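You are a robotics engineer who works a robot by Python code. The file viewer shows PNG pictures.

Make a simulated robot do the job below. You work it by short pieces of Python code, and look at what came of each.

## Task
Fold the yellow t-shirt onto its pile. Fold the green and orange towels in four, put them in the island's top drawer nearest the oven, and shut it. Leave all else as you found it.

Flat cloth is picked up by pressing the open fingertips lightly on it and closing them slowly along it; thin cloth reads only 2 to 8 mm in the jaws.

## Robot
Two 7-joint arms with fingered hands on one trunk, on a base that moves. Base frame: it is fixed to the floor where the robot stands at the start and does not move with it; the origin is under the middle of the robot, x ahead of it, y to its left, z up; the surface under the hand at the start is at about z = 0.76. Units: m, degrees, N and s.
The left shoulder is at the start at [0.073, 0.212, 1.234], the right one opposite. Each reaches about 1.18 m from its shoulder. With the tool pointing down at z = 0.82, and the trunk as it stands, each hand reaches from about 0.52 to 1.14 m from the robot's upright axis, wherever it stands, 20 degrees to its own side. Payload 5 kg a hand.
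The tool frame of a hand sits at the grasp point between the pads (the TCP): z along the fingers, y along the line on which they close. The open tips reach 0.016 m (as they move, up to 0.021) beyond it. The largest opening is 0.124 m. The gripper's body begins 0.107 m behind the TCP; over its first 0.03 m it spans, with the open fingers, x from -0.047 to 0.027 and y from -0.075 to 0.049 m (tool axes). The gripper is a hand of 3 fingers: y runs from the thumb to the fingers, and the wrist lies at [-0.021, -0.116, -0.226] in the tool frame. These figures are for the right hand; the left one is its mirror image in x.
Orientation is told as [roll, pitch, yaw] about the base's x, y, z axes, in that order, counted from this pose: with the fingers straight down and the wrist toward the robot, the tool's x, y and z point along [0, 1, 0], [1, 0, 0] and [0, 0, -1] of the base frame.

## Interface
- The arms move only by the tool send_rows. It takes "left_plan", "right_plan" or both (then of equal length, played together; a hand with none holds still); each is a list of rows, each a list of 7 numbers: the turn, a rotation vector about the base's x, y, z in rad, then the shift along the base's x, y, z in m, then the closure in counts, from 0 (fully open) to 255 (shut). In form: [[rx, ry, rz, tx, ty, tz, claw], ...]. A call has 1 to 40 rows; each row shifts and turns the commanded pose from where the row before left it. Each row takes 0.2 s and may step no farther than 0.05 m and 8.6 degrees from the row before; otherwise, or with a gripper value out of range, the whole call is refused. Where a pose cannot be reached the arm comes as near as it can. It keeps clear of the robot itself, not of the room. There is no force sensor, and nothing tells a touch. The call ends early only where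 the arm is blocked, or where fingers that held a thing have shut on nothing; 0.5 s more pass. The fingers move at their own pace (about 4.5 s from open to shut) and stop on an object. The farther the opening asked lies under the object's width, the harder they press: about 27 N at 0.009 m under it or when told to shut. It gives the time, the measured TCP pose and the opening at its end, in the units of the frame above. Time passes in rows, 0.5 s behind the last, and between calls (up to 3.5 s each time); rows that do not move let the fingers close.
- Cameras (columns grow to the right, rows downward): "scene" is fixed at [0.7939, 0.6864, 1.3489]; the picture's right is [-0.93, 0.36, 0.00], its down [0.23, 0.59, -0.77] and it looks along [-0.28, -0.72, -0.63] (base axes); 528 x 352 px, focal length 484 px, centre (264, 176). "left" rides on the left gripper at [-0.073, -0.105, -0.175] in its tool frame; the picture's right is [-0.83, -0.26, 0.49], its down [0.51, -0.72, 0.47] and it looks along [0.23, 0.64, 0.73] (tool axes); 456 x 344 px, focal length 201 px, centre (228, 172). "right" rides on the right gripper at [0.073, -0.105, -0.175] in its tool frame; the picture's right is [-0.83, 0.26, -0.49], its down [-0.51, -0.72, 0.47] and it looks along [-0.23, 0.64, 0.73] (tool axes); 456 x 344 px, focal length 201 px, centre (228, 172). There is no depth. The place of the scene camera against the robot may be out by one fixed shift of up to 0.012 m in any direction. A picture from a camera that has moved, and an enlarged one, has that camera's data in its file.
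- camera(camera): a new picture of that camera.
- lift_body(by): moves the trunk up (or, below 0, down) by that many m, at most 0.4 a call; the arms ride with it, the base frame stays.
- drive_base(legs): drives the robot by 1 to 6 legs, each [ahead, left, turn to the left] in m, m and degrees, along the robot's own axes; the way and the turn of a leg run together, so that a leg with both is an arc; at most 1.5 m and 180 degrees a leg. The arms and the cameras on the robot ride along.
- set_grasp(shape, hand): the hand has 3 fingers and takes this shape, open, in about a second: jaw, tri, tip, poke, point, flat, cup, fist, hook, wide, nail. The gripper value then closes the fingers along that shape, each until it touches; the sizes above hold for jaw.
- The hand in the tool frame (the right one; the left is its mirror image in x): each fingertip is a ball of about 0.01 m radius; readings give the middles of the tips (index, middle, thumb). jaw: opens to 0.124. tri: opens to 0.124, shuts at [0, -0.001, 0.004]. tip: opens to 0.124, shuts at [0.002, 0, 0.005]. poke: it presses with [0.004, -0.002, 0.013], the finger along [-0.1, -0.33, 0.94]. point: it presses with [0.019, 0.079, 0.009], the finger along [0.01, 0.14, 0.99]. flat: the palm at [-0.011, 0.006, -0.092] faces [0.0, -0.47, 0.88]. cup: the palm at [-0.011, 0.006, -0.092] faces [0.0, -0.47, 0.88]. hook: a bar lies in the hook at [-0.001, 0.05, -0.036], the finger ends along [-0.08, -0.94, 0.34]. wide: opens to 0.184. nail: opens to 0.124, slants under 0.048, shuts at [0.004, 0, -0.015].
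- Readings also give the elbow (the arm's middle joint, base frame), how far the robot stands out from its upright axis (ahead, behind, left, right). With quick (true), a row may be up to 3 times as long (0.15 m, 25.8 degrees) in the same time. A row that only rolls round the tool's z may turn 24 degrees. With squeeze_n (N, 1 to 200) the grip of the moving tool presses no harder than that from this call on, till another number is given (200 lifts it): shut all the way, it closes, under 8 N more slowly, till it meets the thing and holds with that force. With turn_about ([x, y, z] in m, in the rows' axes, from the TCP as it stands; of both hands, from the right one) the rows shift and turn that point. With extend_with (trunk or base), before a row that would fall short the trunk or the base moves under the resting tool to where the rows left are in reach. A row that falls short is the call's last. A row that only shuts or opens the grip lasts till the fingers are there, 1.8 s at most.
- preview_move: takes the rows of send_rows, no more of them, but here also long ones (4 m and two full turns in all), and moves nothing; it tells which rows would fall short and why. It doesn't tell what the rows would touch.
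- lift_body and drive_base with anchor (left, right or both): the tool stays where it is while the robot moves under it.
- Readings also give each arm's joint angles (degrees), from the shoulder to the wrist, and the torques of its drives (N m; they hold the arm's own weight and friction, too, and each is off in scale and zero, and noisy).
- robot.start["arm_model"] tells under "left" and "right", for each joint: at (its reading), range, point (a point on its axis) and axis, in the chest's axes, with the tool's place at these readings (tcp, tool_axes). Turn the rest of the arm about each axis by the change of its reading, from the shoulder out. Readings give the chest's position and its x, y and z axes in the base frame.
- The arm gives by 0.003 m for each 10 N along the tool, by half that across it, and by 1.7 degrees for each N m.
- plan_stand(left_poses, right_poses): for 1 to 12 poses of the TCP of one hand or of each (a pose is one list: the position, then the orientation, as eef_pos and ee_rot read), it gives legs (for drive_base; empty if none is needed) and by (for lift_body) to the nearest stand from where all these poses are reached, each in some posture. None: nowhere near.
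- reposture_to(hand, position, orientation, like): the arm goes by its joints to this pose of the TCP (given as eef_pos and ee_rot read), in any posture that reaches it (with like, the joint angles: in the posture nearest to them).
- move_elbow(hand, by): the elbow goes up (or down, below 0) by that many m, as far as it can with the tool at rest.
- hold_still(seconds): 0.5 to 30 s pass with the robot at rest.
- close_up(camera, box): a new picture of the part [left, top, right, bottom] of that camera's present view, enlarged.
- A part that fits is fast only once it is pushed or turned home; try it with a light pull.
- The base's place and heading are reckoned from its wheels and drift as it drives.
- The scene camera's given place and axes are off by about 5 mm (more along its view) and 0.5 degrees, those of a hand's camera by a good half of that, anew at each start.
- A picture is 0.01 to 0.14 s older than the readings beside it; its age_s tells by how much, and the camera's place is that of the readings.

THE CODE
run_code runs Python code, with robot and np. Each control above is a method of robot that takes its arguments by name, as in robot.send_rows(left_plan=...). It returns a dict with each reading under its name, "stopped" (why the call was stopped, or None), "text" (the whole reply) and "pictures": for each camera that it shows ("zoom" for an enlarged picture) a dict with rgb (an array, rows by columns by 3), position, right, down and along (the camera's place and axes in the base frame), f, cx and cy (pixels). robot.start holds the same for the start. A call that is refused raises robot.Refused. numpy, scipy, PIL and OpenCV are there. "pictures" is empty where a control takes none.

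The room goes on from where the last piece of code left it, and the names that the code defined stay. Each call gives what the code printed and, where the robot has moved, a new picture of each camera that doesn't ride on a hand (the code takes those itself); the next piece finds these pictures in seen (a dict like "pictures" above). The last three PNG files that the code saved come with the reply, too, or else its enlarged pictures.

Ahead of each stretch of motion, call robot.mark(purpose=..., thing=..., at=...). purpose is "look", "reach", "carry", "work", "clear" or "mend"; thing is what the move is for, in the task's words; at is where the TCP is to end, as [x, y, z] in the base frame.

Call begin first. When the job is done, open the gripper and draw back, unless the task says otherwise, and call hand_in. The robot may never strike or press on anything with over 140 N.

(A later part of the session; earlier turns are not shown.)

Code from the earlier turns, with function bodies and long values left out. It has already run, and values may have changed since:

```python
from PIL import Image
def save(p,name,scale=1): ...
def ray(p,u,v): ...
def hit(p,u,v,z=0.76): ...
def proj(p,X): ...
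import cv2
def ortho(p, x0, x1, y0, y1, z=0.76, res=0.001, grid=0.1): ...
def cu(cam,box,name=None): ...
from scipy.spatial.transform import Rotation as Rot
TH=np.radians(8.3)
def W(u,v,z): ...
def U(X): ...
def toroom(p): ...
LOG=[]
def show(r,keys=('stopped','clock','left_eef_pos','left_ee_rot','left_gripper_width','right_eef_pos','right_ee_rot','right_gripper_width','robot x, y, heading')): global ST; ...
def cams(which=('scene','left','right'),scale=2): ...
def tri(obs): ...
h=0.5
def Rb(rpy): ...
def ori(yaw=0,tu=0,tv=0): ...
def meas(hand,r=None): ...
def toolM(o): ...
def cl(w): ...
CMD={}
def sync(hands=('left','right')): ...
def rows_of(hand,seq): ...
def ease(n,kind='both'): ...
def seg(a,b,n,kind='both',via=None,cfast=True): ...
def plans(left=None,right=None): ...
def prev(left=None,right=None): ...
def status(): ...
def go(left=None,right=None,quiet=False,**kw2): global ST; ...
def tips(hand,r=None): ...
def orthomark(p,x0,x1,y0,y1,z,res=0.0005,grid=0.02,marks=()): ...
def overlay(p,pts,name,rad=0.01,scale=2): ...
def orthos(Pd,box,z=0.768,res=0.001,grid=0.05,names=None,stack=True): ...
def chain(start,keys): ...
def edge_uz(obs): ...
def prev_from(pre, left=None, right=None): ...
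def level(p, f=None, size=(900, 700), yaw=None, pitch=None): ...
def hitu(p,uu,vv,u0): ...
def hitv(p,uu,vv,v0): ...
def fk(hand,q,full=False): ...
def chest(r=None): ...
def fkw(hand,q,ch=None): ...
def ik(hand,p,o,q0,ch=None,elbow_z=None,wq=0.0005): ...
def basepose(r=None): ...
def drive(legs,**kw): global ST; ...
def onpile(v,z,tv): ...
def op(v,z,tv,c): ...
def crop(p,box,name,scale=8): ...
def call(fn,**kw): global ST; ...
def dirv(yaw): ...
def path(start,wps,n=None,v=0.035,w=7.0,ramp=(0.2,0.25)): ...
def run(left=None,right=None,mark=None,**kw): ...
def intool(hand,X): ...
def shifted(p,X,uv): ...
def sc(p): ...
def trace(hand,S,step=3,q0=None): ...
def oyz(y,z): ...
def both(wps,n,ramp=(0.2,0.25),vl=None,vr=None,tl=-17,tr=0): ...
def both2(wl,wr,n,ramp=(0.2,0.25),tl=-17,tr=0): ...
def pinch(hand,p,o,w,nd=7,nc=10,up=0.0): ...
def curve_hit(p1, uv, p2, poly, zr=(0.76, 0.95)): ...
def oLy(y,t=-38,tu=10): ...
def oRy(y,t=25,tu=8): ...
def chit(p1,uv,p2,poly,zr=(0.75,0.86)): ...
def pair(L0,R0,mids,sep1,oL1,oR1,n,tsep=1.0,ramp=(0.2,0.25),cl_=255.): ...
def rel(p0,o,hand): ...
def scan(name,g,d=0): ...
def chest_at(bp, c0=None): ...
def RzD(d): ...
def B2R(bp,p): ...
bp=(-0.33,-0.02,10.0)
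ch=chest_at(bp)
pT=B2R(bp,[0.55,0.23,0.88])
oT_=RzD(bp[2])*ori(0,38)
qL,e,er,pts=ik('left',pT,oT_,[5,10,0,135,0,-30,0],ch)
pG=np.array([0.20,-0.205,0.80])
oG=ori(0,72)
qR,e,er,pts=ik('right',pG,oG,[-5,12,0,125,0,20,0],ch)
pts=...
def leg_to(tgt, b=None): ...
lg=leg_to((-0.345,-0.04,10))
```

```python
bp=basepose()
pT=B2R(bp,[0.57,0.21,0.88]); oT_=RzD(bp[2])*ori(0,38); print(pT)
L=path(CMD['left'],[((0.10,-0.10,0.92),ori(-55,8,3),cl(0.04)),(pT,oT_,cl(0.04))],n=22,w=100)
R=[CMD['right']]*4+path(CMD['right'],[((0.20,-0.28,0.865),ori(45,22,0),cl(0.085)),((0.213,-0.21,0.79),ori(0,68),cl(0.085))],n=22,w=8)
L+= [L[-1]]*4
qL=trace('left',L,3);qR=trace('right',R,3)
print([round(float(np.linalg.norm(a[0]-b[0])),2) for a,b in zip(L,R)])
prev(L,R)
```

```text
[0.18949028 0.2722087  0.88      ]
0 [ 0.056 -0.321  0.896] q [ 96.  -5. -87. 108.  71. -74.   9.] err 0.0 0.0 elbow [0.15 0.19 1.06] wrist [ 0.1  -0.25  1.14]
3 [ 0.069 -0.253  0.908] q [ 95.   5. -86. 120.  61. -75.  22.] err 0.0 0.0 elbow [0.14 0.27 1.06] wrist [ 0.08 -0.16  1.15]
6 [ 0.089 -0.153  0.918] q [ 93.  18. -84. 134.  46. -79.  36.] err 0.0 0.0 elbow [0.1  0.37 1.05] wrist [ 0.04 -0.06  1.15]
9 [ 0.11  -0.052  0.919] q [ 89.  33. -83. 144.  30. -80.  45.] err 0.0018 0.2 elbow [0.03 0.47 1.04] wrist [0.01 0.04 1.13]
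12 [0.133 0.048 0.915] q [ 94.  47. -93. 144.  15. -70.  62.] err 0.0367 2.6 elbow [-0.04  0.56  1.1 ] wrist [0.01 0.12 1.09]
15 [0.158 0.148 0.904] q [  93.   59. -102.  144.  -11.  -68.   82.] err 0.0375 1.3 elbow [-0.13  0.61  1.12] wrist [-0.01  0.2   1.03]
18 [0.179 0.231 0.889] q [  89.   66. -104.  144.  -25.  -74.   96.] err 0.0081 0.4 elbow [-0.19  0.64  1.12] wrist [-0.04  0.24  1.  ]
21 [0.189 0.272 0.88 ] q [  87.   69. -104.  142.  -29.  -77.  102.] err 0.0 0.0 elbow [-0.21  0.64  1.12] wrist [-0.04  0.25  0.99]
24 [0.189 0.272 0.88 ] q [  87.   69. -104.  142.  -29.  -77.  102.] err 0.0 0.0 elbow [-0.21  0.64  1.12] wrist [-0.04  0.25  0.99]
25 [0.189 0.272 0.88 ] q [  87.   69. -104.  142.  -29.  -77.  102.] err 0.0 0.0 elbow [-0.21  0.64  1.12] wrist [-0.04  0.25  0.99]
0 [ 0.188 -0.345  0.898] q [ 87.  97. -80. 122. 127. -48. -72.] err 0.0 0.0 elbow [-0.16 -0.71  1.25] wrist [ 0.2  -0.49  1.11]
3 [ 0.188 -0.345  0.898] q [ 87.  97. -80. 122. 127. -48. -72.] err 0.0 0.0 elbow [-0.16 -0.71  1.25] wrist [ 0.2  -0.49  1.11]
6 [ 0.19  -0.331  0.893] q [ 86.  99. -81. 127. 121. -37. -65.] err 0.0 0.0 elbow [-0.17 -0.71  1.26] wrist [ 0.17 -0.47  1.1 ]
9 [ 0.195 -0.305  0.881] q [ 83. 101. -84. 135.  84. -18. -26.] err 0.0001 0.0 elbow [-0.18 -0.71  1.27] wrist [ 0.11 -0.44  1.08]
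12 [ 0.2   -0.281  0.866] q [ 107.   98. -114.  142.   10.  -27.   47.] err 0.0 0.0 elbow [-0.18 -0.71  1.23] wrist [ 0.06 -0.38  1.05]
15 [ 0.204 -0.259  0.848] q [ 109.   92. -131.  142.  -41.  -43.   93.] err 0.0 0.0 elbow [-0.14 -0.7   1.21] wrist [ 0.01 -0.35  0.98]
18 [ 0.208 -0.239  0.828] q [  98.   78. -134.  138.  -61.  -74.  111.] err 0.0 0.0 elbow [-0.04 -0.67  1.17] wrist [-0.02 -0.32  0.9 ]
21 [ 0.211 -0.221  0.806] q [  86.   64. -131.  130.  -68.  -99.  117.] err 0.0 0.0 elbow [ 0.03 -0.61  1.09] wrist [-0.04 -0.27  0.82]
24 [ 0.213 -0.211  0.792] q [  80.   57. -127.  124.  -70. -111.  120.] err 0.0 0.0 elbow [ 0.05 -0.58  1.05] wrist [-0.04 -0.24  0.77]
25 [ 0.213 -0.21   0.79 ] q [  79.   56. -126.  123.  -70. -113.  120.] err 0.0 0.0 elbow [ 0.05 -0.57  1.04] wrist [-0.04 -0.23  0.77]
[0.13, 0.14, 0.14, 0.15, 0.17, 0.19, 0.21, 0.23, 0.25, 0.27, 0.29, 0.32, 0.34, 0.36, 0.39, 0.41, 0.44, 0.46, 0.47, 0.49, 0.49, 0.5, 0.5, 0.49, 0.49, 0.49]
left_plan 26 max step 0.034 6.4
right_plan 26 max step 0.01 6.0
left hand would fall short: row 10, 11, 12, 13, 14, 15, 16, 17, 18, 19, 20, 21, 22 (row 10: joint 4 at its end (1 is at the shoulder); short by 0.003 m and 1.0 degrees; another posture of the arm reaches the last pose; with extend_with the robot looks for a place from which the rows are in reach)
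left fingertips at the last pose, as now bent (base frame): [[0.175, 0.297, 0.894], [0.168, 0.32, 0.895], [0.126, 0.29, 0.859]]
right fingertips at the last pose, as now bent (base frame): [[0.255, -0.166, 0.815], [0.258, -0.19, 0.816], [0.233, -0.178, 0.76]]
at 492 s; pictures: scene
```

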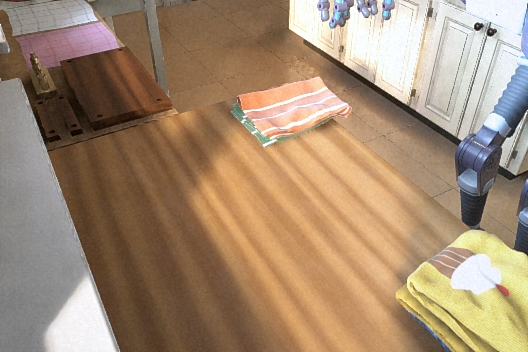

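```python
qLt,e,er,pts=ik('left',pT,oT_,[8,12,0,138,0,-40,0]); print(qLt.round(0),e,pts[3].round(2))
L=path(CMD['left'],[((0.10,-0.12,0.91),ori(-60,5,3),cl(0.04))],n=9,w=100,ramp=(0.3,0.2))
q0=trace('left',L,4)
def jpath(hnd,q0,q1,n=9):
    for t in np.linspace(0,1,n):
        tt,ax,pts=fkw(hnd,np.array(q0)+(np.array(q1)-q0)*t); print(hnd,round(t,2),tt.round(2),'z',ax[:,2].round(2),'wrist',pts[5].round(2),'elbow',pts[3].round(2))
jpath('left',q0,qLt)
# right: lower the elbow at rest first
q=np.array(ST['right_joint angles'])
for ez in (1.15,1.05,0.95,0.87,0.82):
    q,e,er,pts=ik('right',CMD['right'][0],CMD['right'][1],q,elbow_z=ez); print(ez,q.round(0),round(e,4),pts[3].round(2))
R=path(CMD['right'],[((0.20,-0.28,0.865),ori(45,22,0),cl(0.085)),((0.213,-0.21,0.79),ori(0,68),cl(0.085))],n=22,w=8)
trace('right',R,3,q0=q)
```

```text
[  9.   6.   1. 142.   1. -48.   5.] 4.808161751692825e-06 [-0.43  0.21  0.77]
0 [ 0.056 -0.321  0.895] q [ 95.  -5. -87. 108.  71. -74.   9.] err 0.0 0.0 elbow [0.15 0.19 1.06] wrist [ 0.1  -0.25  1.13]
4 [ 0.079 -0.216  0.903] q [ 94.  10. -85. 125.  57. -75.  26.] err 0.0 0.0 elbow [0.12 0.31 1.05] wrist [ 0.07 -0.12  1.14]
8 [ 0.1  -0.12  0.91] q [ 92.  23. -84. 136.  44. -78.  36.] err 0.0 0.0 elbow [0.07 0.41 1.04] wrist [ 0.04 -0.02  1.14]
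left 0.0 [ 0.1  -0.12  0.91] z [ 0.09  0.05 -0.99] wrist [ 0.04 -0.02  1.14] elbow [0.07 0.41 1.04]
left 0.12 [ 0.11 -0.17  0.95] z [ 0.14 -0.18 -0.97] wrist [ 0.04 -0.02  1.15] elbow [0.04 0.39 0.97]
left 0.25 [ 0.13 -0.18  1.  ] z [ 0.21 -0.36 -0.91] wrist [ 0.04 -0.    1.15] elbow [0.   0.37 0.91]
left 0.38 [ 0.17 -0.17  1.03] z [ 0.31 -0.48 -0.82] wrist [0.05 0.03 1.15] elbow [-0.05  0.34  0.86]
left 0.5 [ 0.21 -0.12  1.05] z [ 0.43 -0.52 -0.74] wrist [0.05 0.06 1.13] elbow [-0.12  0.32  0.81]
left 0.62 [ 0.24 -0.04  1.04] z [ 0.55 -0.46 -0.69] wrist [0.05 0.11 1.11] elbow [-0.19  0.29  0.78]
left 0.75 [0.26 0.05 1.  ] z [ 0.64 -0.33 -0.69] wrist [0.04 0.16 1.07] elbow [-0.26  0.26  0.76]
left 0.88 [0.24 0.16 0.94] z [ 0.67 -0.13 -0.73] wrist [0.01 0.2  1.03] elbow [-0.35  0.24  0.76]
left 1.0 [0.19 0.27 0.88] z [ 0.61  0.11 -0.79] wrist [-0.04  0.25  0.99] elbow [-0.43  0.21  0.77]
1.15 [ 161.  103. -144.  122.  115.  -61.  -63.] 0.0001 [-0.19 -0.7   1.15]
1.05 [ 167.  108. -147.  123.  111.  -65.  -61.] 0.0067 [-0.2  -0.7   1.12]
0.95 [ 170.  112. -147.  124.  109.  -68.  -60.] 0.0134 [-0.22 -0.69  1.09]
0.87 [ 170.  113. -147.  124.  108.  -68.  -61.] 0.0145 [-0.22 -0.69  1.08]
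0.82 [ 170.  114. -147.  124.  108.  -68.  -61.] 0.0156 [-0.23 -0.69  1.08]
0 [ 0.188 -0.342  0.897] q [ 165.  106. -147.  123.  111.  -61.  -60.] err 0.0 0.0 elbow [-0.2  -0.7   1.13] wrist [ 0.19 -0.49  1.11]
3 [ 0.192 -0.323  0.889] q [ 163.  111. -146.  129.   99.  -52.  -48.] err 0.0 0.0 elbow [-0.23 -0.7   1.11] wrist [ 0.15 -0.46  1.1 ]
6 [ 0.197 -0.297  0.876] q [ 156.  113. -147.  138.   69.  -37.  -19.] err 0.0 0.0 elbow [-0.25 -0.69  1.11] wrist [ 0.09 -0.42  1.07]
9 [ 0.201 -0.274  0.86 ] q [ 139.  102. -147.  143.    2.  -30.   50.] err 0.0001 0.0 elbow [-0.21 -0.71  1.18] wrist [ 0.04 -0.37  1.03]
12 [ 0.205 -0.252  0.842] q [ 119.   88. -147.  141.  -51.  -54.  102.] err 0.0 0.0 elbow [-0.1  -0.7   1.21] wrist [-0.   -0.34  0.96]
15 [ 0.209 -0.232  0.821] q [ 101.   70. -143.  135.  -63.  -87.  116.] err 0.0 0.0 elbow [ 0.02 -0.64  1.16] wrist [-0.03 -0.3   0.87]
18 [ 0.212 -0.217  0.801] q [  89.   58. -136.  127.  -67. -109.  120.] err 0.0 0.0 elbow [ 0.07 -0.58  1.08] wrist [-0.04 -0.26  0.8 ]
21 [ 0.213 -0.21   0.79 ] q [  82.   55. -130.  123.  -69. -115.  121.] err 0.0 0.0 elbow [ 0.07 -0.56  1.04] wrist [-0.04 -0.23  0.77]
at 492 s; pictures: none, as the robot has not moved
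```

```python
def rpy(o):
    return [float(x) for x in (RzD(np.degrees(TH))*o*RzD(0)).as_euler('xyz',degrees=True)]
print(rpy(CMD['left'][1]),ST['left_ee_rot'],rpy(CMD['right'][1]),ST['right_ee_rot'])
ok=run(L,None,mark=('clear','orange towel',pT))
r=call('reposture_to',hand='left',position=[float(x) for x in W(*pT)],orientation=rpy(oT_),like=[9.,10.,1.,142.,1.,-48.,5.])
sync(('left',)); status(); print(r['stands out'])
R=path(CMD['right'],[((0.20,-0.28,0.86),ori(45,20,0),cl(0.085)),((0.21,-0.212,0.80),ori(0,52),cl(0.085))],n=18,w=8)
trace('right',R,3); prev(None,R)
```

```text
[-6.200000000000009, 10.100000000000009, -86.5] [-6.2, 10.1, -86.5] [0.19999999999999393, -6.900000000000003, 93.40000000000002] [0.2, -6.9, 93.4]
left_plan 9 max step 0.03 5.1
every row is in reach
left fingertips at the last pose, as now bent (base frame): [[0.128, -0.132, 0.905], [0.147, -0.118, 0.907], [0.097, -0.08, 0.907]]
left uvz [ 0.0993 -0.1197  0.91  ] err mm [-0.7  0.3  0. ] rot err [0.1 0.1 0.1] w 0.0393 
   q [92.6, 23.5, -84.3, 136.3, 43.9, -77.0, 37.1] tq [33.34, 3.35, 17.15, 3.26, -0.92, 0.66, 0.38] 
   tips [[-0.009, 0.0285, 0.0053], [0.0162, 0.0296, 0.0048], [0.0002, -0.0314, 0.0032]] elbow [0.075 0.412 1.049]
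right uvz [ 0.1869 -0.3449  0.8983] err mm [-0.7 -0.2  0.3] rot err [-0.  -0.1 -0. ] w 0.0377 
   q [87.4, 97.2, -79.9, 122.0, 126.5, -48.3, -71.9] tq [16.33, 11.63, 12.84, 3.51, 1.34, 0.42, 0.16] 
   tips [[0.0088, 0.0287, 0.0046], [-0.0147, 0.0295, 0.0049], [0.0008, -0.0318, 0.0047]] elbow [-0.159 -0.709  1.254]
stopped None clock 494.2 chest [-0.282 -0.029  1.245]
left uvz [0.1889 0.272  0.8797] err mm [0. 0. 0.] rot err [0. 0. 0.] w 0.0393 
   q [17.3, 46.9, -22.9, 142.2, -23.0, -57.8, 61.0] tq [11.94, 19.5, 11.24, 10.08, -1.48, 0.7, 0.47] 
   tips [[-0.009, 0.0285, 0.0053], [0.0162, 0.0296, 0.0048], [0.0002, -0.0314, 0.0032]] elbow [-0.389  0.512  0.898]
right uvz [ 0.1868 -0.3447  0.8985] err mm [-0.8  0.   0.5] rot err [-0.  -0.1 -0. ] w 0.0377 
   q [87.4, 97.2, -79.9, 122.0, 126.5, -48.4, -71.9] tq [16.39, 11.82, 13.62, 3.45, 1.37, 0.31, 0.1] 
   tips [[0.0088, 0.0287, 0.0046], [-0.0147, 0.0295, 0.0049], [0.0008, -0.0318, 0.0047]] elbow [-0.159 -0.709  1.254]
stopped None clock 499.1 chest [-0.282 -0.028  1.245]
[0.62, 0.26, 0.64, 0.77]
0 [ 0.188 -0.341  0.896] q [ 87.  98. -80. 123. 125. -46. -70.] err 0.0 0.0 elbow [-0.16 -0.71  1.26] wrist [ 0.19 -0.48  1.11]
3 [ 0.193 -0.318  0.884] q [ 83. 100. -81. 131. 109. -27. -51.] err 0.0 0.0 elbow [-0.18 -0.71  1.27] wrist [ 0.14 -0.46  1.09]
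6 [ 0.199 -0.289  0.866] q [  99.   99. -103.  139.   32.  -22.   27.] err 0.0001 0.0 elbow [-0.18 -0.71  1.24] wrist [ 0.08 -0.4   1.06]
9 [ 0.203 -0.262  0.846] q [ 103.   93. -121.  143.  -26.  -39.   83.] err 0.0 0.0 elbow [-0.14 -0.71  1.22] wrist [ 0.03 -0.35  1.  ]
12 [ 0.207 -0.237  0.825] q [  93.   80. -125.  141.  -49.  -70.  107.] err 0.0 0.0 elbow [-0.05 -0.67  1.17] wrist [-0.02 -0.3   0.93]
15 [ 0.209 -0.218  0.806] q [  83.   67. -123.  135.  -56.  -94.  116.] err 0.0 0.0 elbow [ 0.01 -0.63  1.1 ] wrist [-0.04 -0.25  0.87]
17 [ 0.21  -0.212  0.8  ] q [  81.   63. -122.  133.  -57. -101.  118.] err 0.0 0.0 elbow [ 0.03 -0.61  1.08] wrist [-0.04 -0.23  0.85]
right_plan 18 max step 0.012 6.6
every row is in reach
right fingertips at the last pose, as now bent (base frame): [[0.258, -0.167, 0.82], [0.262, -0.191, 0.821], [0.222, -0.182, 0.774]]
at 499 s; pictures: scene
```

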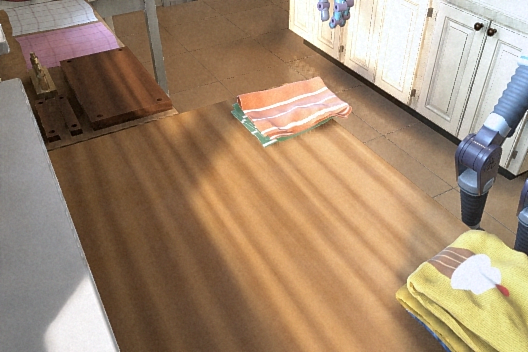

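```python
R=path(CMD['right'],[((0.195,-0.28,0.86),ori(45,20,0),cl(0.085)),((0.205,-0.212,0.80),ori(0,52),cl(0.085))],n=18,w=8)
ok=run(None,R,mark=('reach','green and orange towels',R[-1][0]))
r=call('move_elbow',hand='right',by=-0.3); status(); print(r['stands out'],r['text'][-300:])
r=call('move_elbow',hand='left',by=-0.15); status(); print(r['stands out'],r['text'][-300:])
P=cams(['left','right'])
```

```text
right_plan 18 max step 0.011 6.6
every row is in reach
right fingertips at the last pose, as now bent (base frame): [[0.253, -0.168, 0.82], [0.257, -0.192, 0.821], [0.217, -0.182, 0.774]]
left uvz [0.1898 0.2727 0.8799] err mm [0.9 0.7 0.2] rot err [-0.   0.1 -0. ] w 0.0393 
   q [17.4, 46.9, -22.9, 142.1, -22.9, -57.8, 61.0] tq [11.06, 20.09, 11.49, 9.7, -1.52, 0.89, 0.45] 
   tips [[-0.009, 0.0285, 0.0053], [0.0162, 0.0296, 0.0048], [0.0002, -0.0314, 0.0032]] elbow [-0.388  0.512  0.899]
right uvz [ 0.2043 -0.2116  0.8007] err mm [-0.7  0.4  0.7] rot err [ 0.1  0.1 -0.1] w 0.086 
   q [76.6, 64.0, -117.7, 133.8, -58.0, -99.7, 116.2] tq [20.91, 10.54, 6.2, 17.76, -2.36, -0.48, 0.1] 
   tips [[0.0095, 0.052, 0.0052], [-0.016, 0.0523, 0.0058], [-0.0002, -0.0536, 0.0041]] elbow [ 0.013 -0.613  1.068]
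stopped None clock 503.3 chest [-0.281 -0.028  1.245]
left uvz [0.1897 0.2723 0.8799] err mm [0.8 0.3 0.2] rot err [-0.   0.1 -0. ] w 0.0393 
   q [17.3, 46.9, -22.9, 142.0, -23.0, -57.7, 61.0] tq [11.82, 19.43, 11.03, 10.07, -1.49, 0.7, 0.43] 
   tips [[-0.009, 0.0285, 0.0053], [0.0162, 0.0296, 0.0048], [0.0002, -0.0314, 0.0032]] elbow [-0.389  0.513  0.899]
right uvz [ 0.2042 -0.2125  0.8002] err mm [-0.8 -0.5  0.2] rot err [-0.2 -0.   0.1] w 0.086 
   q [-9.4, 24.7, -8.5, 133.7, -70.5, -33.0, 84.0] tq [-1.63, 6.61, 2.54, 24.79, -1.22, 0.33, 0.14] 
   tips [[0.0095, 0.052, 0.0052], [-0.016, 0.0523, 0.0058], [-0.0002, -0.0536, 0.0041]] elbow [-0.421 -0.467  0.865]
stopped None clock 508.4 chest [-0.282 -0.029  1.246]
[0.62, 0.26, 0.64, 0.49] proached as far as the arm can: row 1
trunk travel left (down, up): [-0.431, 0.133]
robot x, y, heading: [-0.3257, -0.0834, 18.5]
stands out: [0.62, 0.26, 0.64, 0.49]
chest position: [-0.2748, -0.0693, 1.2459]
chest axes: [[0.8417, 0.2829, -0.4599], [-0.3185, 0.9479, 0.0003], [0.436, 0.1462, 0.888]]
left uvz [0.1895 0.273  0.8797] err mm [0.6 1.  0. ] rot err [-0.   0.1  0.1] w 0.0393 
   q [8.8, 4.1, 1.8, 142.1, 1.9, -48.4, 3.0] tq [6.42, 6.15, 2.08, 12.1, -0.1, 1.71, 0.49] 
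   tips [[-0.009, 0.0285, 0.0053], [0.0162, 0.0296, 0.0048], [0.0002, -0.0314, 0.0032]] elbow [-0.425  0.196  0.773]
right uvz [ 0.2041 -0.2116  0.8007] err mm [-0.9  0.4  0.7] rot err [-0.2 -0.   0.1] w 0.086 
   q [-9.3, 24.7, -8.5, 133.8, -70.4, -33.1, 84.0] tq [-2.27, 5.95, 3.12, 24.27, -1.07, 0.28, 0.1] 
   tips [[0.0095, 0.052, 0.0052], [-0.016, 0.0523, 0.0058], [-0.0002, -0.0536, 0.0041]] elbow [-0.421 -0.467  0.865]
stopped None clock 511.0 chest [-0.282 -0.028  1.245]
[0.62, 0.26, 0.32, 0.49] t_elbow: [-0.349, -0.5228, 0.8651]
trunk travel left (down, up): [-0.431, 0.133]
robot x, y, heading: [-0.3258, -0.0833, 18.5]
stands out: [0.62, 0.26, 0.32, 0.49]
chest position: [-0.2748, -0.0682, 1.2453]
chest axes: [[0.8415, 0.2825, -0.4605], [-0.3185, 0.9479, -0.0003], [0.4365, 0.1469, 0.8876]]
at 511 s; pictures: scene, left.png, right.png
```

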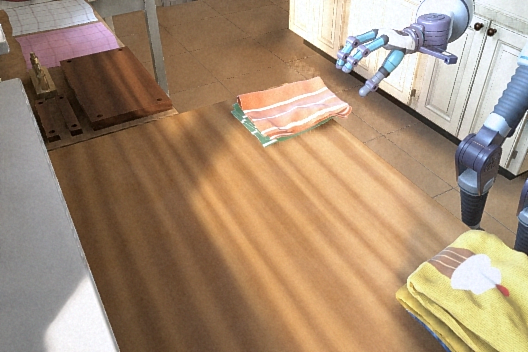

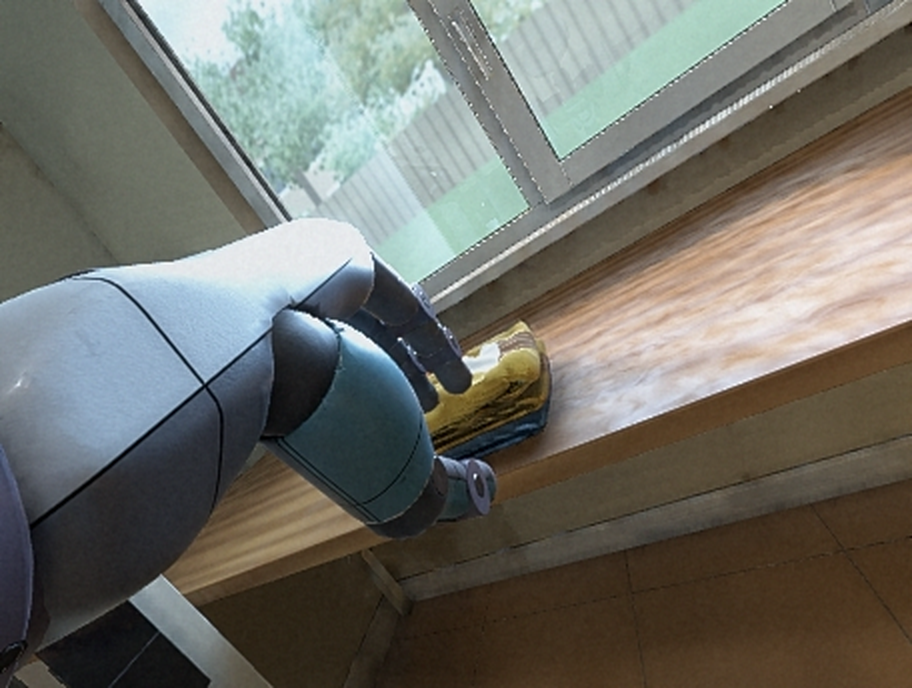

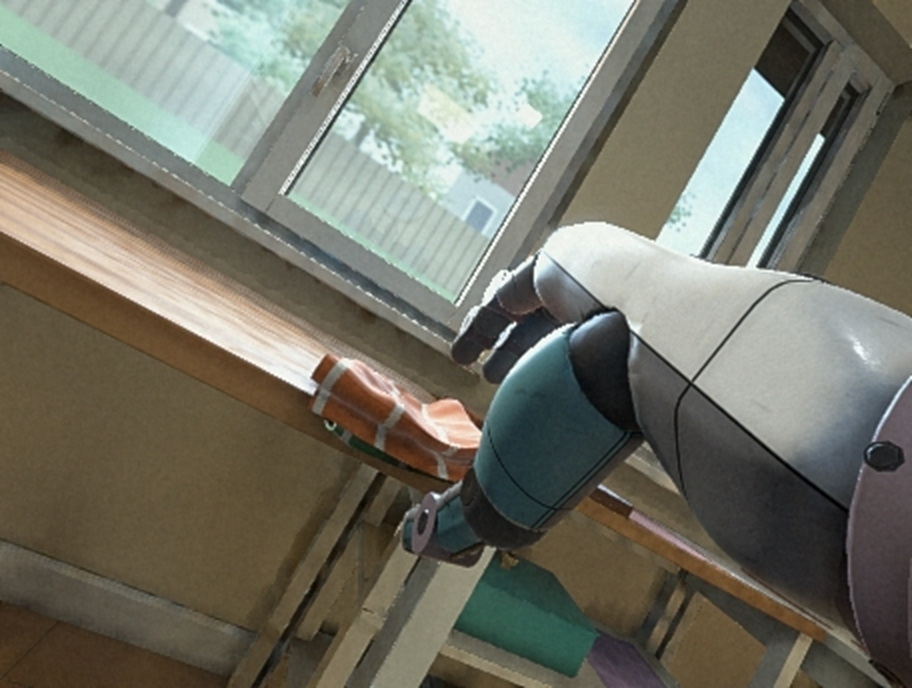

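```python
ZR=toroom(cu('right',[145,165,255,255],'a.png'))
ZS=sc(toroom(cu('scene',[300,45,405,125],'b.png')))
pr=toroom(P['right']); print(pr['position'])
Image.fromarray(cv2.resize(level(ZR,f=900,size=(700,450))['rgb'],None,fx=1.4,fy=1.4)).save('c.png')
print(tips('right')); print([proj(ZS,t) for t in tips('right')])
```

```text
[ 0.00178252 -0.13810385  0.8262    ]
[array([ 0.24019616, -0.20191671,  0.83844454]), array([ 0.24088197, -0.22741626,  0.83839375]), array([ 0.17432715, -0.21195584,  0.75593909])]
[array([256.95785281, 113.32278486]), array([225.85096563,  93.6484961 ]), array([325.2548772 , 215.43610014])]
at 511 s; pictures: a.png, b.png, c.png
```

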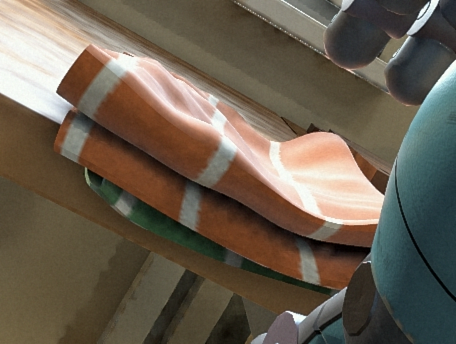

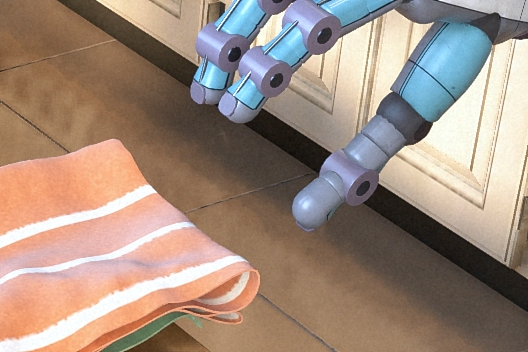

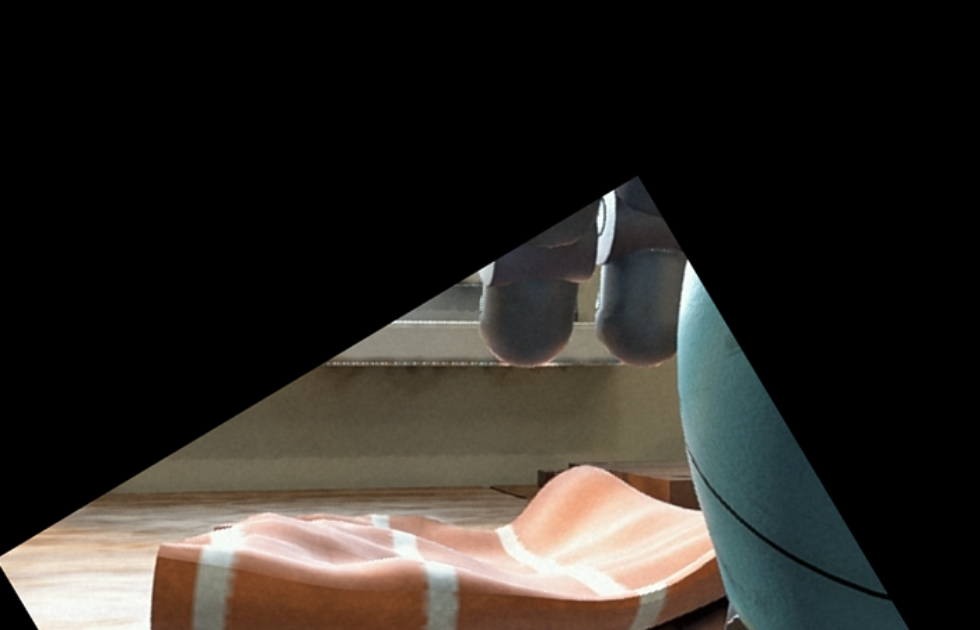

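```python
pl=toroom(P['left'])
for uv in [(905,323),(700,398),(560,452),(200,585)]:
    print('top edge L',hit(pl,uv[0]*h,uv[1]*h,0.7595).round(4))
for nm,uv in dict(gl=(88,180),gs1=(122,205),gbot=(165,238),gs2=(232,260),gbot2=(228,266),olow1=(70,150),olow2=(188,222),olow3=(310,282),otop2=(228,150),otop2b=(205,182),otop3=(328,232),edgeTop=(20,102),edgeBot=(20,186)).items():
    print(nm,[hitu(ZR,uv[0],uv[1],u).round(3).tolist() for u in (0.265,0.285,0.305)])
ZL=toroom(cu('left',[300,140,456,260],'a.png'))
ZR2=toroom(cu('right',[0,90,160,215],'b.png'))
```

```text
top edge L [0.3227 0.0338 0.7595]
top edge L [0.3254 0.1593 0.7595]
top edge L [0.3239 0.279  0.7595]
top edge L [0.3309 0.8762 0.7595]
gl [[0.265, -0.155, 0.755], [0.285, -0.156, 0.749], [0.305, -0.158, 0.744]]
gs1 [[0.265, -0.169, 0.753], [0.285, -0.171, 0.747], [0.305, -0.174, 0.741]]
gbot [[0.265, -0.187, 0.749], [0.285, -0.191, 0.743], [0.305, -0.195, 0.738]]
gs2 [[0.265, -0.212, 0.753], [0.285, -0.217, 0.747], [0.305, -0.223, 0.742]]
gbot2 [[0.265, -0.212, 0.75], [0.285, -0.217, 0.745], [0.305, -0.223, 0.739]]
olow1 [[0.265, -0.145, 0.761], [0.285, -0.145, 0.756], [0.305, -0.146, 0.751]]
olow2 [[0.265, -0.191, 0.758], [0.285, -0.195, 0.752], [0.305, -0.2, 0.747]]
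olow3 [[0.265, -0.241, 0.759], [0.285, -0.249, 0.753], [0.305, -0.257, 0.748]]
otop2 [[0.265, -0.19, 0.786], [0.285, -0.194, 0.783], [0.305, -0.198, 0.779]]
otop2b [[0.265, -0.189, 0.772], [0.285, -0.193, 0.768], [0.305, -0.197, 0.764]]
otop3 [[0.265, -0.237, 0.777], [0.285, -0.245, 0.773], [0.305, -0.252, 0.77]]
edgeTop [[0.265, -0.123, 0.767], [0.285, -0.122, 0.762], [0.305, -0.121, 0.758]]
edgeBot [[0.265, -0.137, 0.743], [0.285, -0.137, 0.737], [0.305, -0.137, 0.73]]
at 511 s; pictures: a.png, b.png
```

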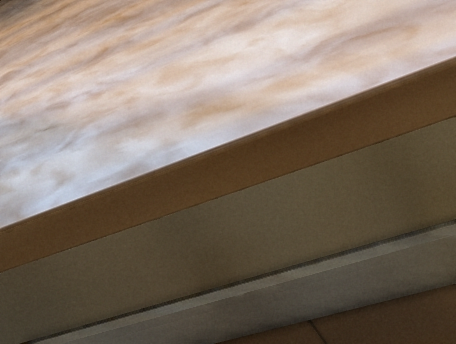

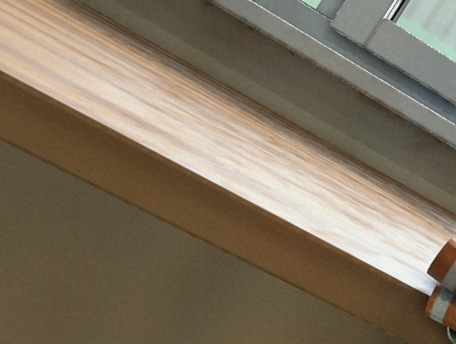

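```python
oG=ori(0,75); MG=toolM(oG)
def tcp_for_thumb(th,w,M): return np.array(th)-M@np.array([0,-(w/2+0.0105),0.0035])
p1=tcp_for_thumb([0.293,-0.2,0.723],0.092,MG); print(p1)
R=path(CMD['right'],[((0.245,-0.204,0.779),ori(0,69),cl(0.092)),(p1,oG,cl(0.092))],n=11,w=100,ramp=(0.2,0.45))
for k in R: print((k[0]+toolM(k[1])@[0,-0.0565,0.0035]).round(3),(k[0]+toolM(k[1])@[0,0.0565,0.005]).round(3))
trace('right',R,5)
run(None,R,mark=('reach','green and orange towels',p1))
P=cams(['right'])
ZR=toroom(cu('right',[150,150,290,290],'a.png'))
ZS=sc(toroom(cu('scene',[280,45,385,125],'b.png')))
```

```text
[ 0.30424254 -0.2         0.77848068]
[ 0.179 -0.211  0.749] [ 0.247 -0.211  0.839]
[ 0.189 -0.209  0.741] [ 0.252 -0.209  0.836]
[ 0.204 -0.207  0.733] [ 0.259 -0.207  0.832]
[ 0.22  -0.205  0.726] [ 0.266 -0.205  0.83 ]
[ 0.236 -0.203  0.725] [ 0.277 -0.203  0.83 ]
[ 0.25  -0.202  0.724] [ 0.288 -0.202  0.831]
[ 0.263 -0.201  0.724] [ 0.299 -0.201  0.831]
[ 0.274 -0.2    0.723] [ 0.308 -0.2    0.831]
[ 0.283 -0.2    0.723] [ 0.315 -0.2    0.831]
[ 0.289 -0.2    0.723] [ 0.32  -0.2    0.832]
[ 0.293 -0.2    0.723] [ 0.324 -0.2    0.832]
0 [ 0.209 -0.211  0.797] q [ -9.  24.  -8. 132. -76. -32.  89.] err 0.0 0.0 elbow [-0.42 -0.46  0.86] wrist [-0.04 -0.23  0.84]
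5 [ 0.265 -0.202  0.779] q [   2.   28.  -17.  116. -110.  -45.  123.] err 0.0 0.0 elbow [-0.34 -0.47  0.84] wrist [ 0.01 -0.22  0.74]
10 [ 0.304 -0.2    0.778] q [   8.   28.  -19.  110. -113.  -47.  127.] err 0.0 0.0 elbow [-0.3  -0.47  0.82] wrist [ 0.06 -0.22  0.72]
right_plan 11 max step 0.013 4.9
every row is in reach
right fingertips at the last pose, as now bent (base frame): [[0.346, -0.142, 0.828], [0.35, -0.167, 0.828], [0.32, -0.155, 0.727]]
left uvz [0.1896 0.2725 0.8797] err mm [0.7 0.5 0. ] rot err [0.1 0.1 0.2] w 0.0393 
   q [8.8, 4.1, 1.7, 142.1, 1.8, -48.4, 3.1] tq [6.63, 6.35, 2.42, 11.77, 0.08, 1.83, 0.48] 
   tips [[-0.009, 0.0285, 0.0053], [0.0162, 0.0296, 0.0048], [0.0002, -0.0314, 0.0032]] elbow [-0.425  0.196  0.773]
right uvz [ 0.3036 -0.1991  0.7793] err mm [-0.6  0.9  0.8] rot err [-0.2 -0.1 -0.2] w 0.0944 
   q [6.6, 25.6, -16.3, 110.6, -115.9, -44.1, 128.1] tq [8.15, 7.19, 4.28, 23.96, -0.95, -0.53, -0.04] 
   tips [[0.0095, 0.0557, 0.0054], [-0.0155, 0.0561, 0.0049], [0.0, -0.0568, 0.0042]] elbow [-0.312 -0.45   0.817]
stopped None clock 513.5 chest [-0.282 -0.028  1.245]
at 513 s; pictures: scene, right.png, a.png, b.png
```

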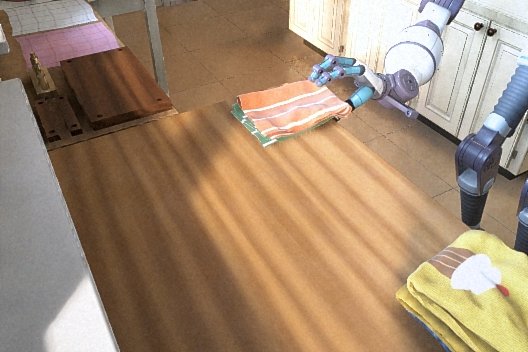

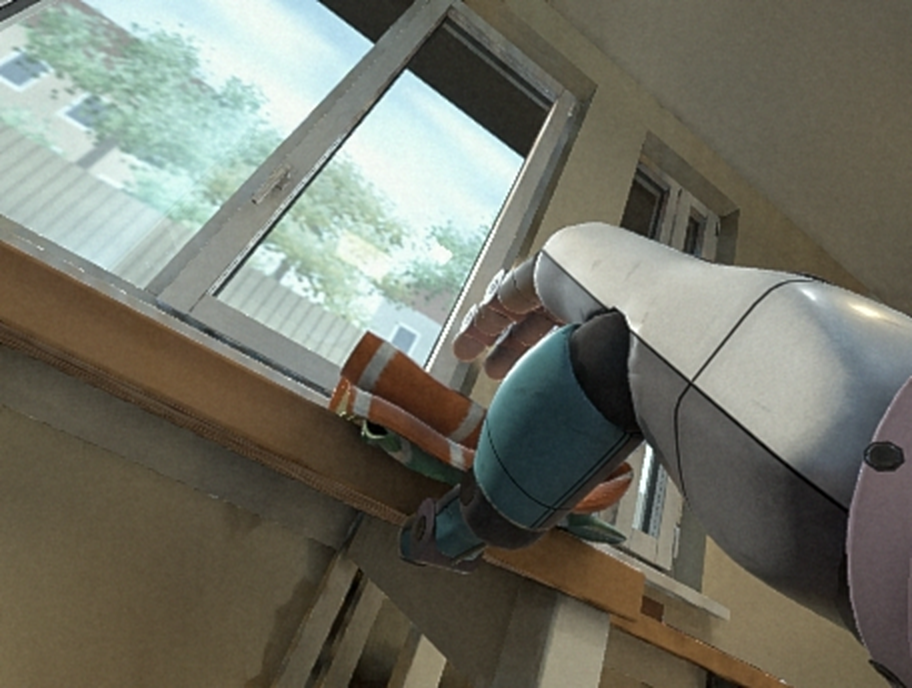

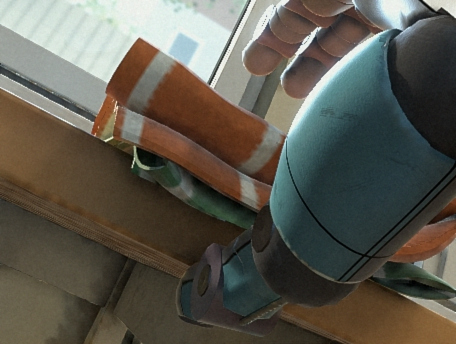

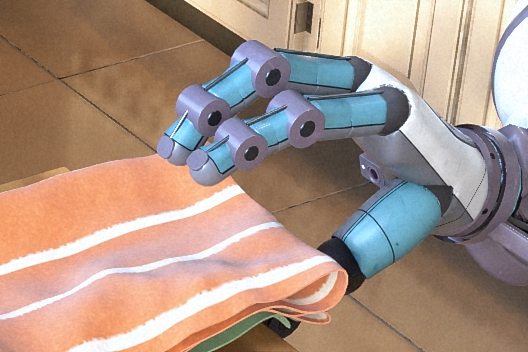

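```python
ZRa=ZR2  # earlier zoom of the table edge (camera at z 0.826)
ZRb=toroom(cu('right',[60,130,220,260],'a.png'))
ZRc=toroom(cu('right',[155,175,245,245],'b.png'))
ZRd=toroom(cu('right',[260,220,350,320],'c.png'))
print(ZRb['position'],ZRa['position'])
```

```text
[ 0.10778686 -0.12567606  0.7234    ] [ 0.00178252 -0.13810385  0.8262    ]
at 513 s; pictures: a.png, b.png, c.png
```

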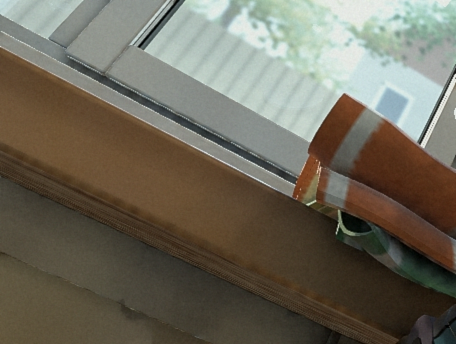

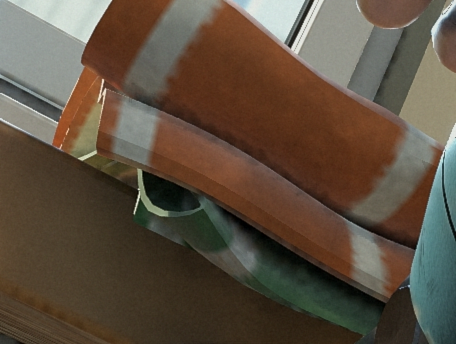

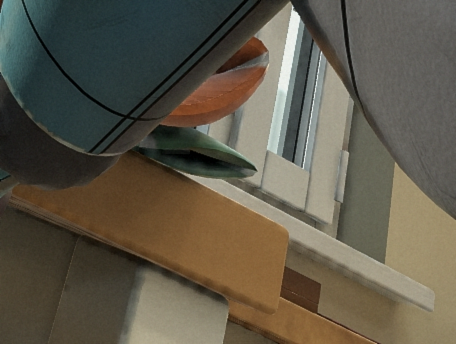

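```python
def line2(pa,A,pb,B,v=-0.15):
    ns=[];ds=[]
    for p,Q in ((pa,A),(pb,B)):
        D=np.array([ray(p,*q) for q in Q]); n=np.linalg.svd(D)[2][-1]; ns.append(n); ds.append(n@p['position'])
    ns.append([0,1,0]); ds.append(v); return np.linalg.solve(np.array(ns),np.array(ds)), np.cross(ns[0],ns[1])/np.linalg.norm(np.cross(ns[0],ns[1]))
print('top',line2(ZRa,[(0,70),(220,185),(425,290)],ZRb,[(0,45),(150,120),(295,197)],-0.1))
print('bot',line2(ZRa,[(0,141),(200,240),(400,338)],ZRb,[(0,155),(200,250),(380,336)],-0.1))
ZR0=toroom(P['right'])
old=dict(ZRa); 
# earlier zoom of the stack, rebuilt from its box
print(ZRa['f'],ZRa['cx'],ZRa['cy'])
k=456/(90*456/344); 
def z0(x,y): return (200-456/k/2+x/k,165+y/k)
pr0=dict(ZRa); pr0.update(f=ZR0['f'],cx=228,cy=172)
for nm,a,b in [('green loop front',(103,186),(205,205)),('green stripe1',(122,205),(238,255)),('orange low stripe1',(72,140),(135,125)),('orange low stripe2',(190,205),(368,255)),('orange top stripe 2',(215,170),(395,185)),('orange top corner',(57,92),(82,62))]:
    print(nm,tri([(pr0,*z0(*a)),(ZRc,*b)]))
print(tips('right'))
```

```text
top (array([ 0.30813127, -0.1       ,  0.75805742]), array([-0.00819824,  0.99993506, -0.00791571]))
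bot (array([ 0.31169403, -0.1       ,  0.72888523]), array([-2.19605806e-02,  9.99758535e-01, -7.77259933e-04]))
553.4 627.5 225.7
green loop front (array([ 0.27030824, -0.16043701,  0.75391852]), [[-0.2, -0.2], [1.5, 1.3]])
green stripe1 (array([ 0.27434914, -0.17001287,  0.74995456]), [[-0.1, -0.1], [0.5, 0.5]])
orange low stripe1 (array([ 0.27578541, -0.14417753,  0.76135568]), [[0.1, 0.1], [-0.6, -0.5]])
orange low stripe2 (array([ 0.27441638, -0.19123281,  0.76053802]), [[0.2, 0.3], [-1.8, -1.9]])
orange top stripe 2 (array([ 0.27783522, -0.1927386 ,  0.77511709]), [[0.0, 0.0], [-0.1, -0.0]])
orange top corner (array([ 0.29093749, -0.13150348,  0.77034315]), [[0.3, 0.2], [-2.0, -1.4]])
[array([ 0.3232067 , -0.18953762,  0.83171313]), array([ 0.3227479 , -0.21453483,  0.83229555]), array([ 0.2930905 , -0.19923502,  0.72332994])]
at 513 s; pictures: none, as the robot has not moved
```

```python
n=15; R=[]
for i in range(1,n+1):
    t=i/n; w=0.092+(0.014-0.092)*t
    z=0.723+(0.772-0.723)*t
    u=np.interp(z,[0.723,0.735,0.76,0.766,0.772],[0.293,0.2955,0.2965,0.299,0.304])
    R.append((tcp_for_thumb([u,-0.2,z],w,MG),oG,cl(w)))
pe=R[-1][0]; print(pe)
R+=[(pe+[0,0,0.001],oG,255.),(pe+[0,0,0.002],oG,255.),(pe+[0,0,0.002],oG,255.),(pe+[0,0,0.002],oG,255.)]
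run(None,R,mark=('reach','green and orange towels',pe))
P=cams(['right'])
ZR=toroom(cu('right',[150,150,290,290],'a.png'))
ZS=sc(toroom(cu('scene',[270,55,375,135],'b.png'))); print(tips('right'))
```

```text
[ 0.30514859 -0.2         0.78980957]
right_plan 19 max step 0.002 0.0
every row is in reach
right fingertips at the last pose, as now bent (base frame): [[0.348, -0.142, 0.846], [0.352, -0.167, 0.846], [0.32, -0.155, 0.737]]
left uvz [0.1895 0.2725 0.8797] err mm [0.6 0.5 0. ] rot err [-0.   0.1  0.1] w 0.0393 
   q [8.8, 4.1, 1.8, 142.1, 1.8, -48.4, 3.1] tq [6.96, 5.96, 2.42, 11.86, -0.01, 1.77, 0.44] 
   tips [[-0.009, 0.0285, 0.0053], [0.0162, 0.0296, 0.0048], [0.0002, -0.0314, 0.0032]] elbow [-0.425  0.197  0.773]
right uvz [ 0.3049 -0.2002  0.7929] err mm [-0.3 -0.2  1.1] rot err [-0.2 -0.  -0.1] w 0.0 
   q [6.3, 25.6, -15.5, 112.4, -114.4, -42.8, 126.4] tq [8.53, 6.42, 4.15, 24.31, -1.11, -0.67, 0.02] 
   tips [[0.0086, 0.0094, 0.006], [-0.0156, 0.0079, 0.0059], [-0.0002, -0.0142, 0.0048]] elbow [-0.313 -0.451  0.818]
stopped None clock 520.2 chest [-0.282 -0.028  1.245]
[array([ 0.31313225, -0.19160115,  0.80040357]), array([ 0.31261384, -0.21580422,  0.79904615]), array([ 0.30585302, -0.20045196,  0.77794213])]
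at 521 s; pictures: scene, right.png, a.png, b.png
```

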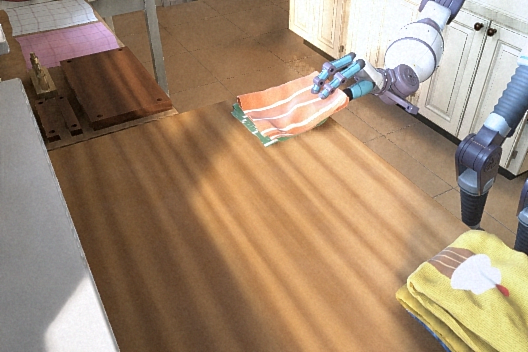

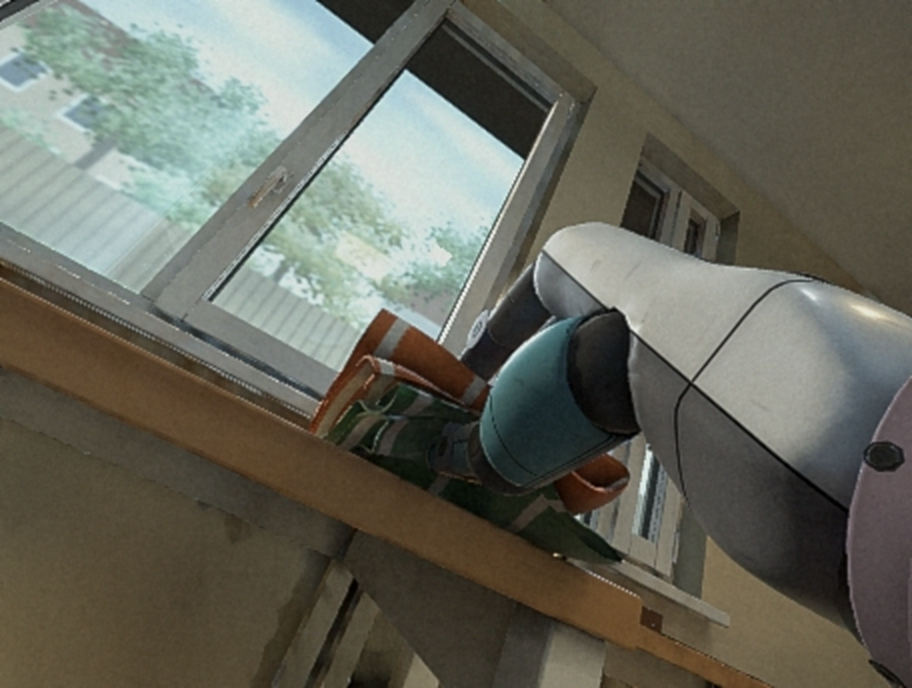

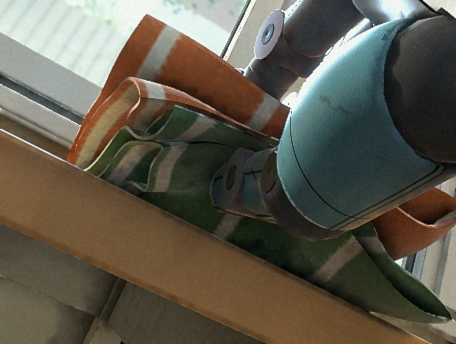

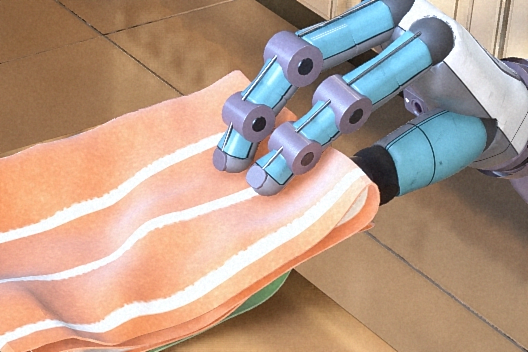

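```python
R=path(CMD['right'],[((0.312,-0.2,0.87),ori(0,66),255.),((0.325,-0.2,0.955),ori(0,55),255.)],n=12,w=100)
trace('right',R,4)
run(None,R,mark=('carry','green and orange towels',R[-1][0]))
P=cams(['right'])
ZS=sc(toroom(cu('scene',[250,10,400,150],'b.png'))); print(tips('right'))
```

```text
0 [ 0.306 -0.2    0.799] q [   6.   25.  -15.  114. -113.  -41.  125.] err 0.0 0.0 elbow [-0.32 -0.45  0.82] wrist [ 0.06 -0.22  0.75]
4 [ 0.311 -0.2    0.86 ] q [  5.  21.  -8. 125. -88. -28.  98.] err 0.0 0.0 elbow [-0.34 -0.42  0.81] wrist [ 0.06 -0.22  0.84]
8 [ 0.32  -0.2    0.926] q [ 11.  33. -11. 136. -51. -43.  70.] err 0.0 0.0 elbow [-0.26 -0.5   0.84] wrist [ 0.07 -0.22  0.94]
11 [ 0.325 -0.2    0.955] q [ 15.  37. -12. 139. -39. -51.  63.] err 0.0 0.0 elbow [-0.22 -0.52  0.85] wrist [ 0.07 -0.22  0.99]
right_plan 12 max step 0.017 2.1
every row is in reach
right fingertips at the last pose, as now bent (base frame): [[0.358, -0.138, 0.96], [0.362, -0.165, 0.959], [0.346, -0.151, 0.942]]
left uvz [0.1897 0.2725 0.8797] err mm [0.8 0.5 0. ] rot err [0.1 0.1 0.2] w 0.0393 
   q [8.8, 4.1, 1.8, 142.1, 1.8, -48.5, 3.1] tq [6.52, 6.31, 2.5, 11.64, 0.04, 1.73, 0.45] 
   tips [[-0.009, 0.0285, 0.0053], [0.0162, 0.0296, 0.0048], [0.0002, -0.0314, 0.0032]] elbow [-0.425  0.197  0.772]
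right uvz [ 0.3242 -0.1997  0.9556] err mm [-0.8  0.3  0.6] rot err [-0.1  0.1  0. ] w 0.0 
   q [14.3, 32.9, -9.6, 139.5, -36.5, -48.1, 57.8] tq [14.24, 9.37, 6.57, 22.55, -1.73, 1.06, 0.09] 
   tips [[0.0121, 0.0083, 0.0062], [-0.0156, 0.0079, 0.0059], [0.0002, -0.0143, 0.0044]] elbow [-0.238 -0.495  0.833]
stopped None clock 523.3 chest [-0.282 -0.028  1.245]
[array([ 0.33401053, -0.18758106,  0.95881347]), array([ 0.33354387, -0.21528135,  0.95868651]), array([ 0.31954654, -0.19950316,  0.94137024])]
at 524 s; pictures: scene, right.png, b.png
```

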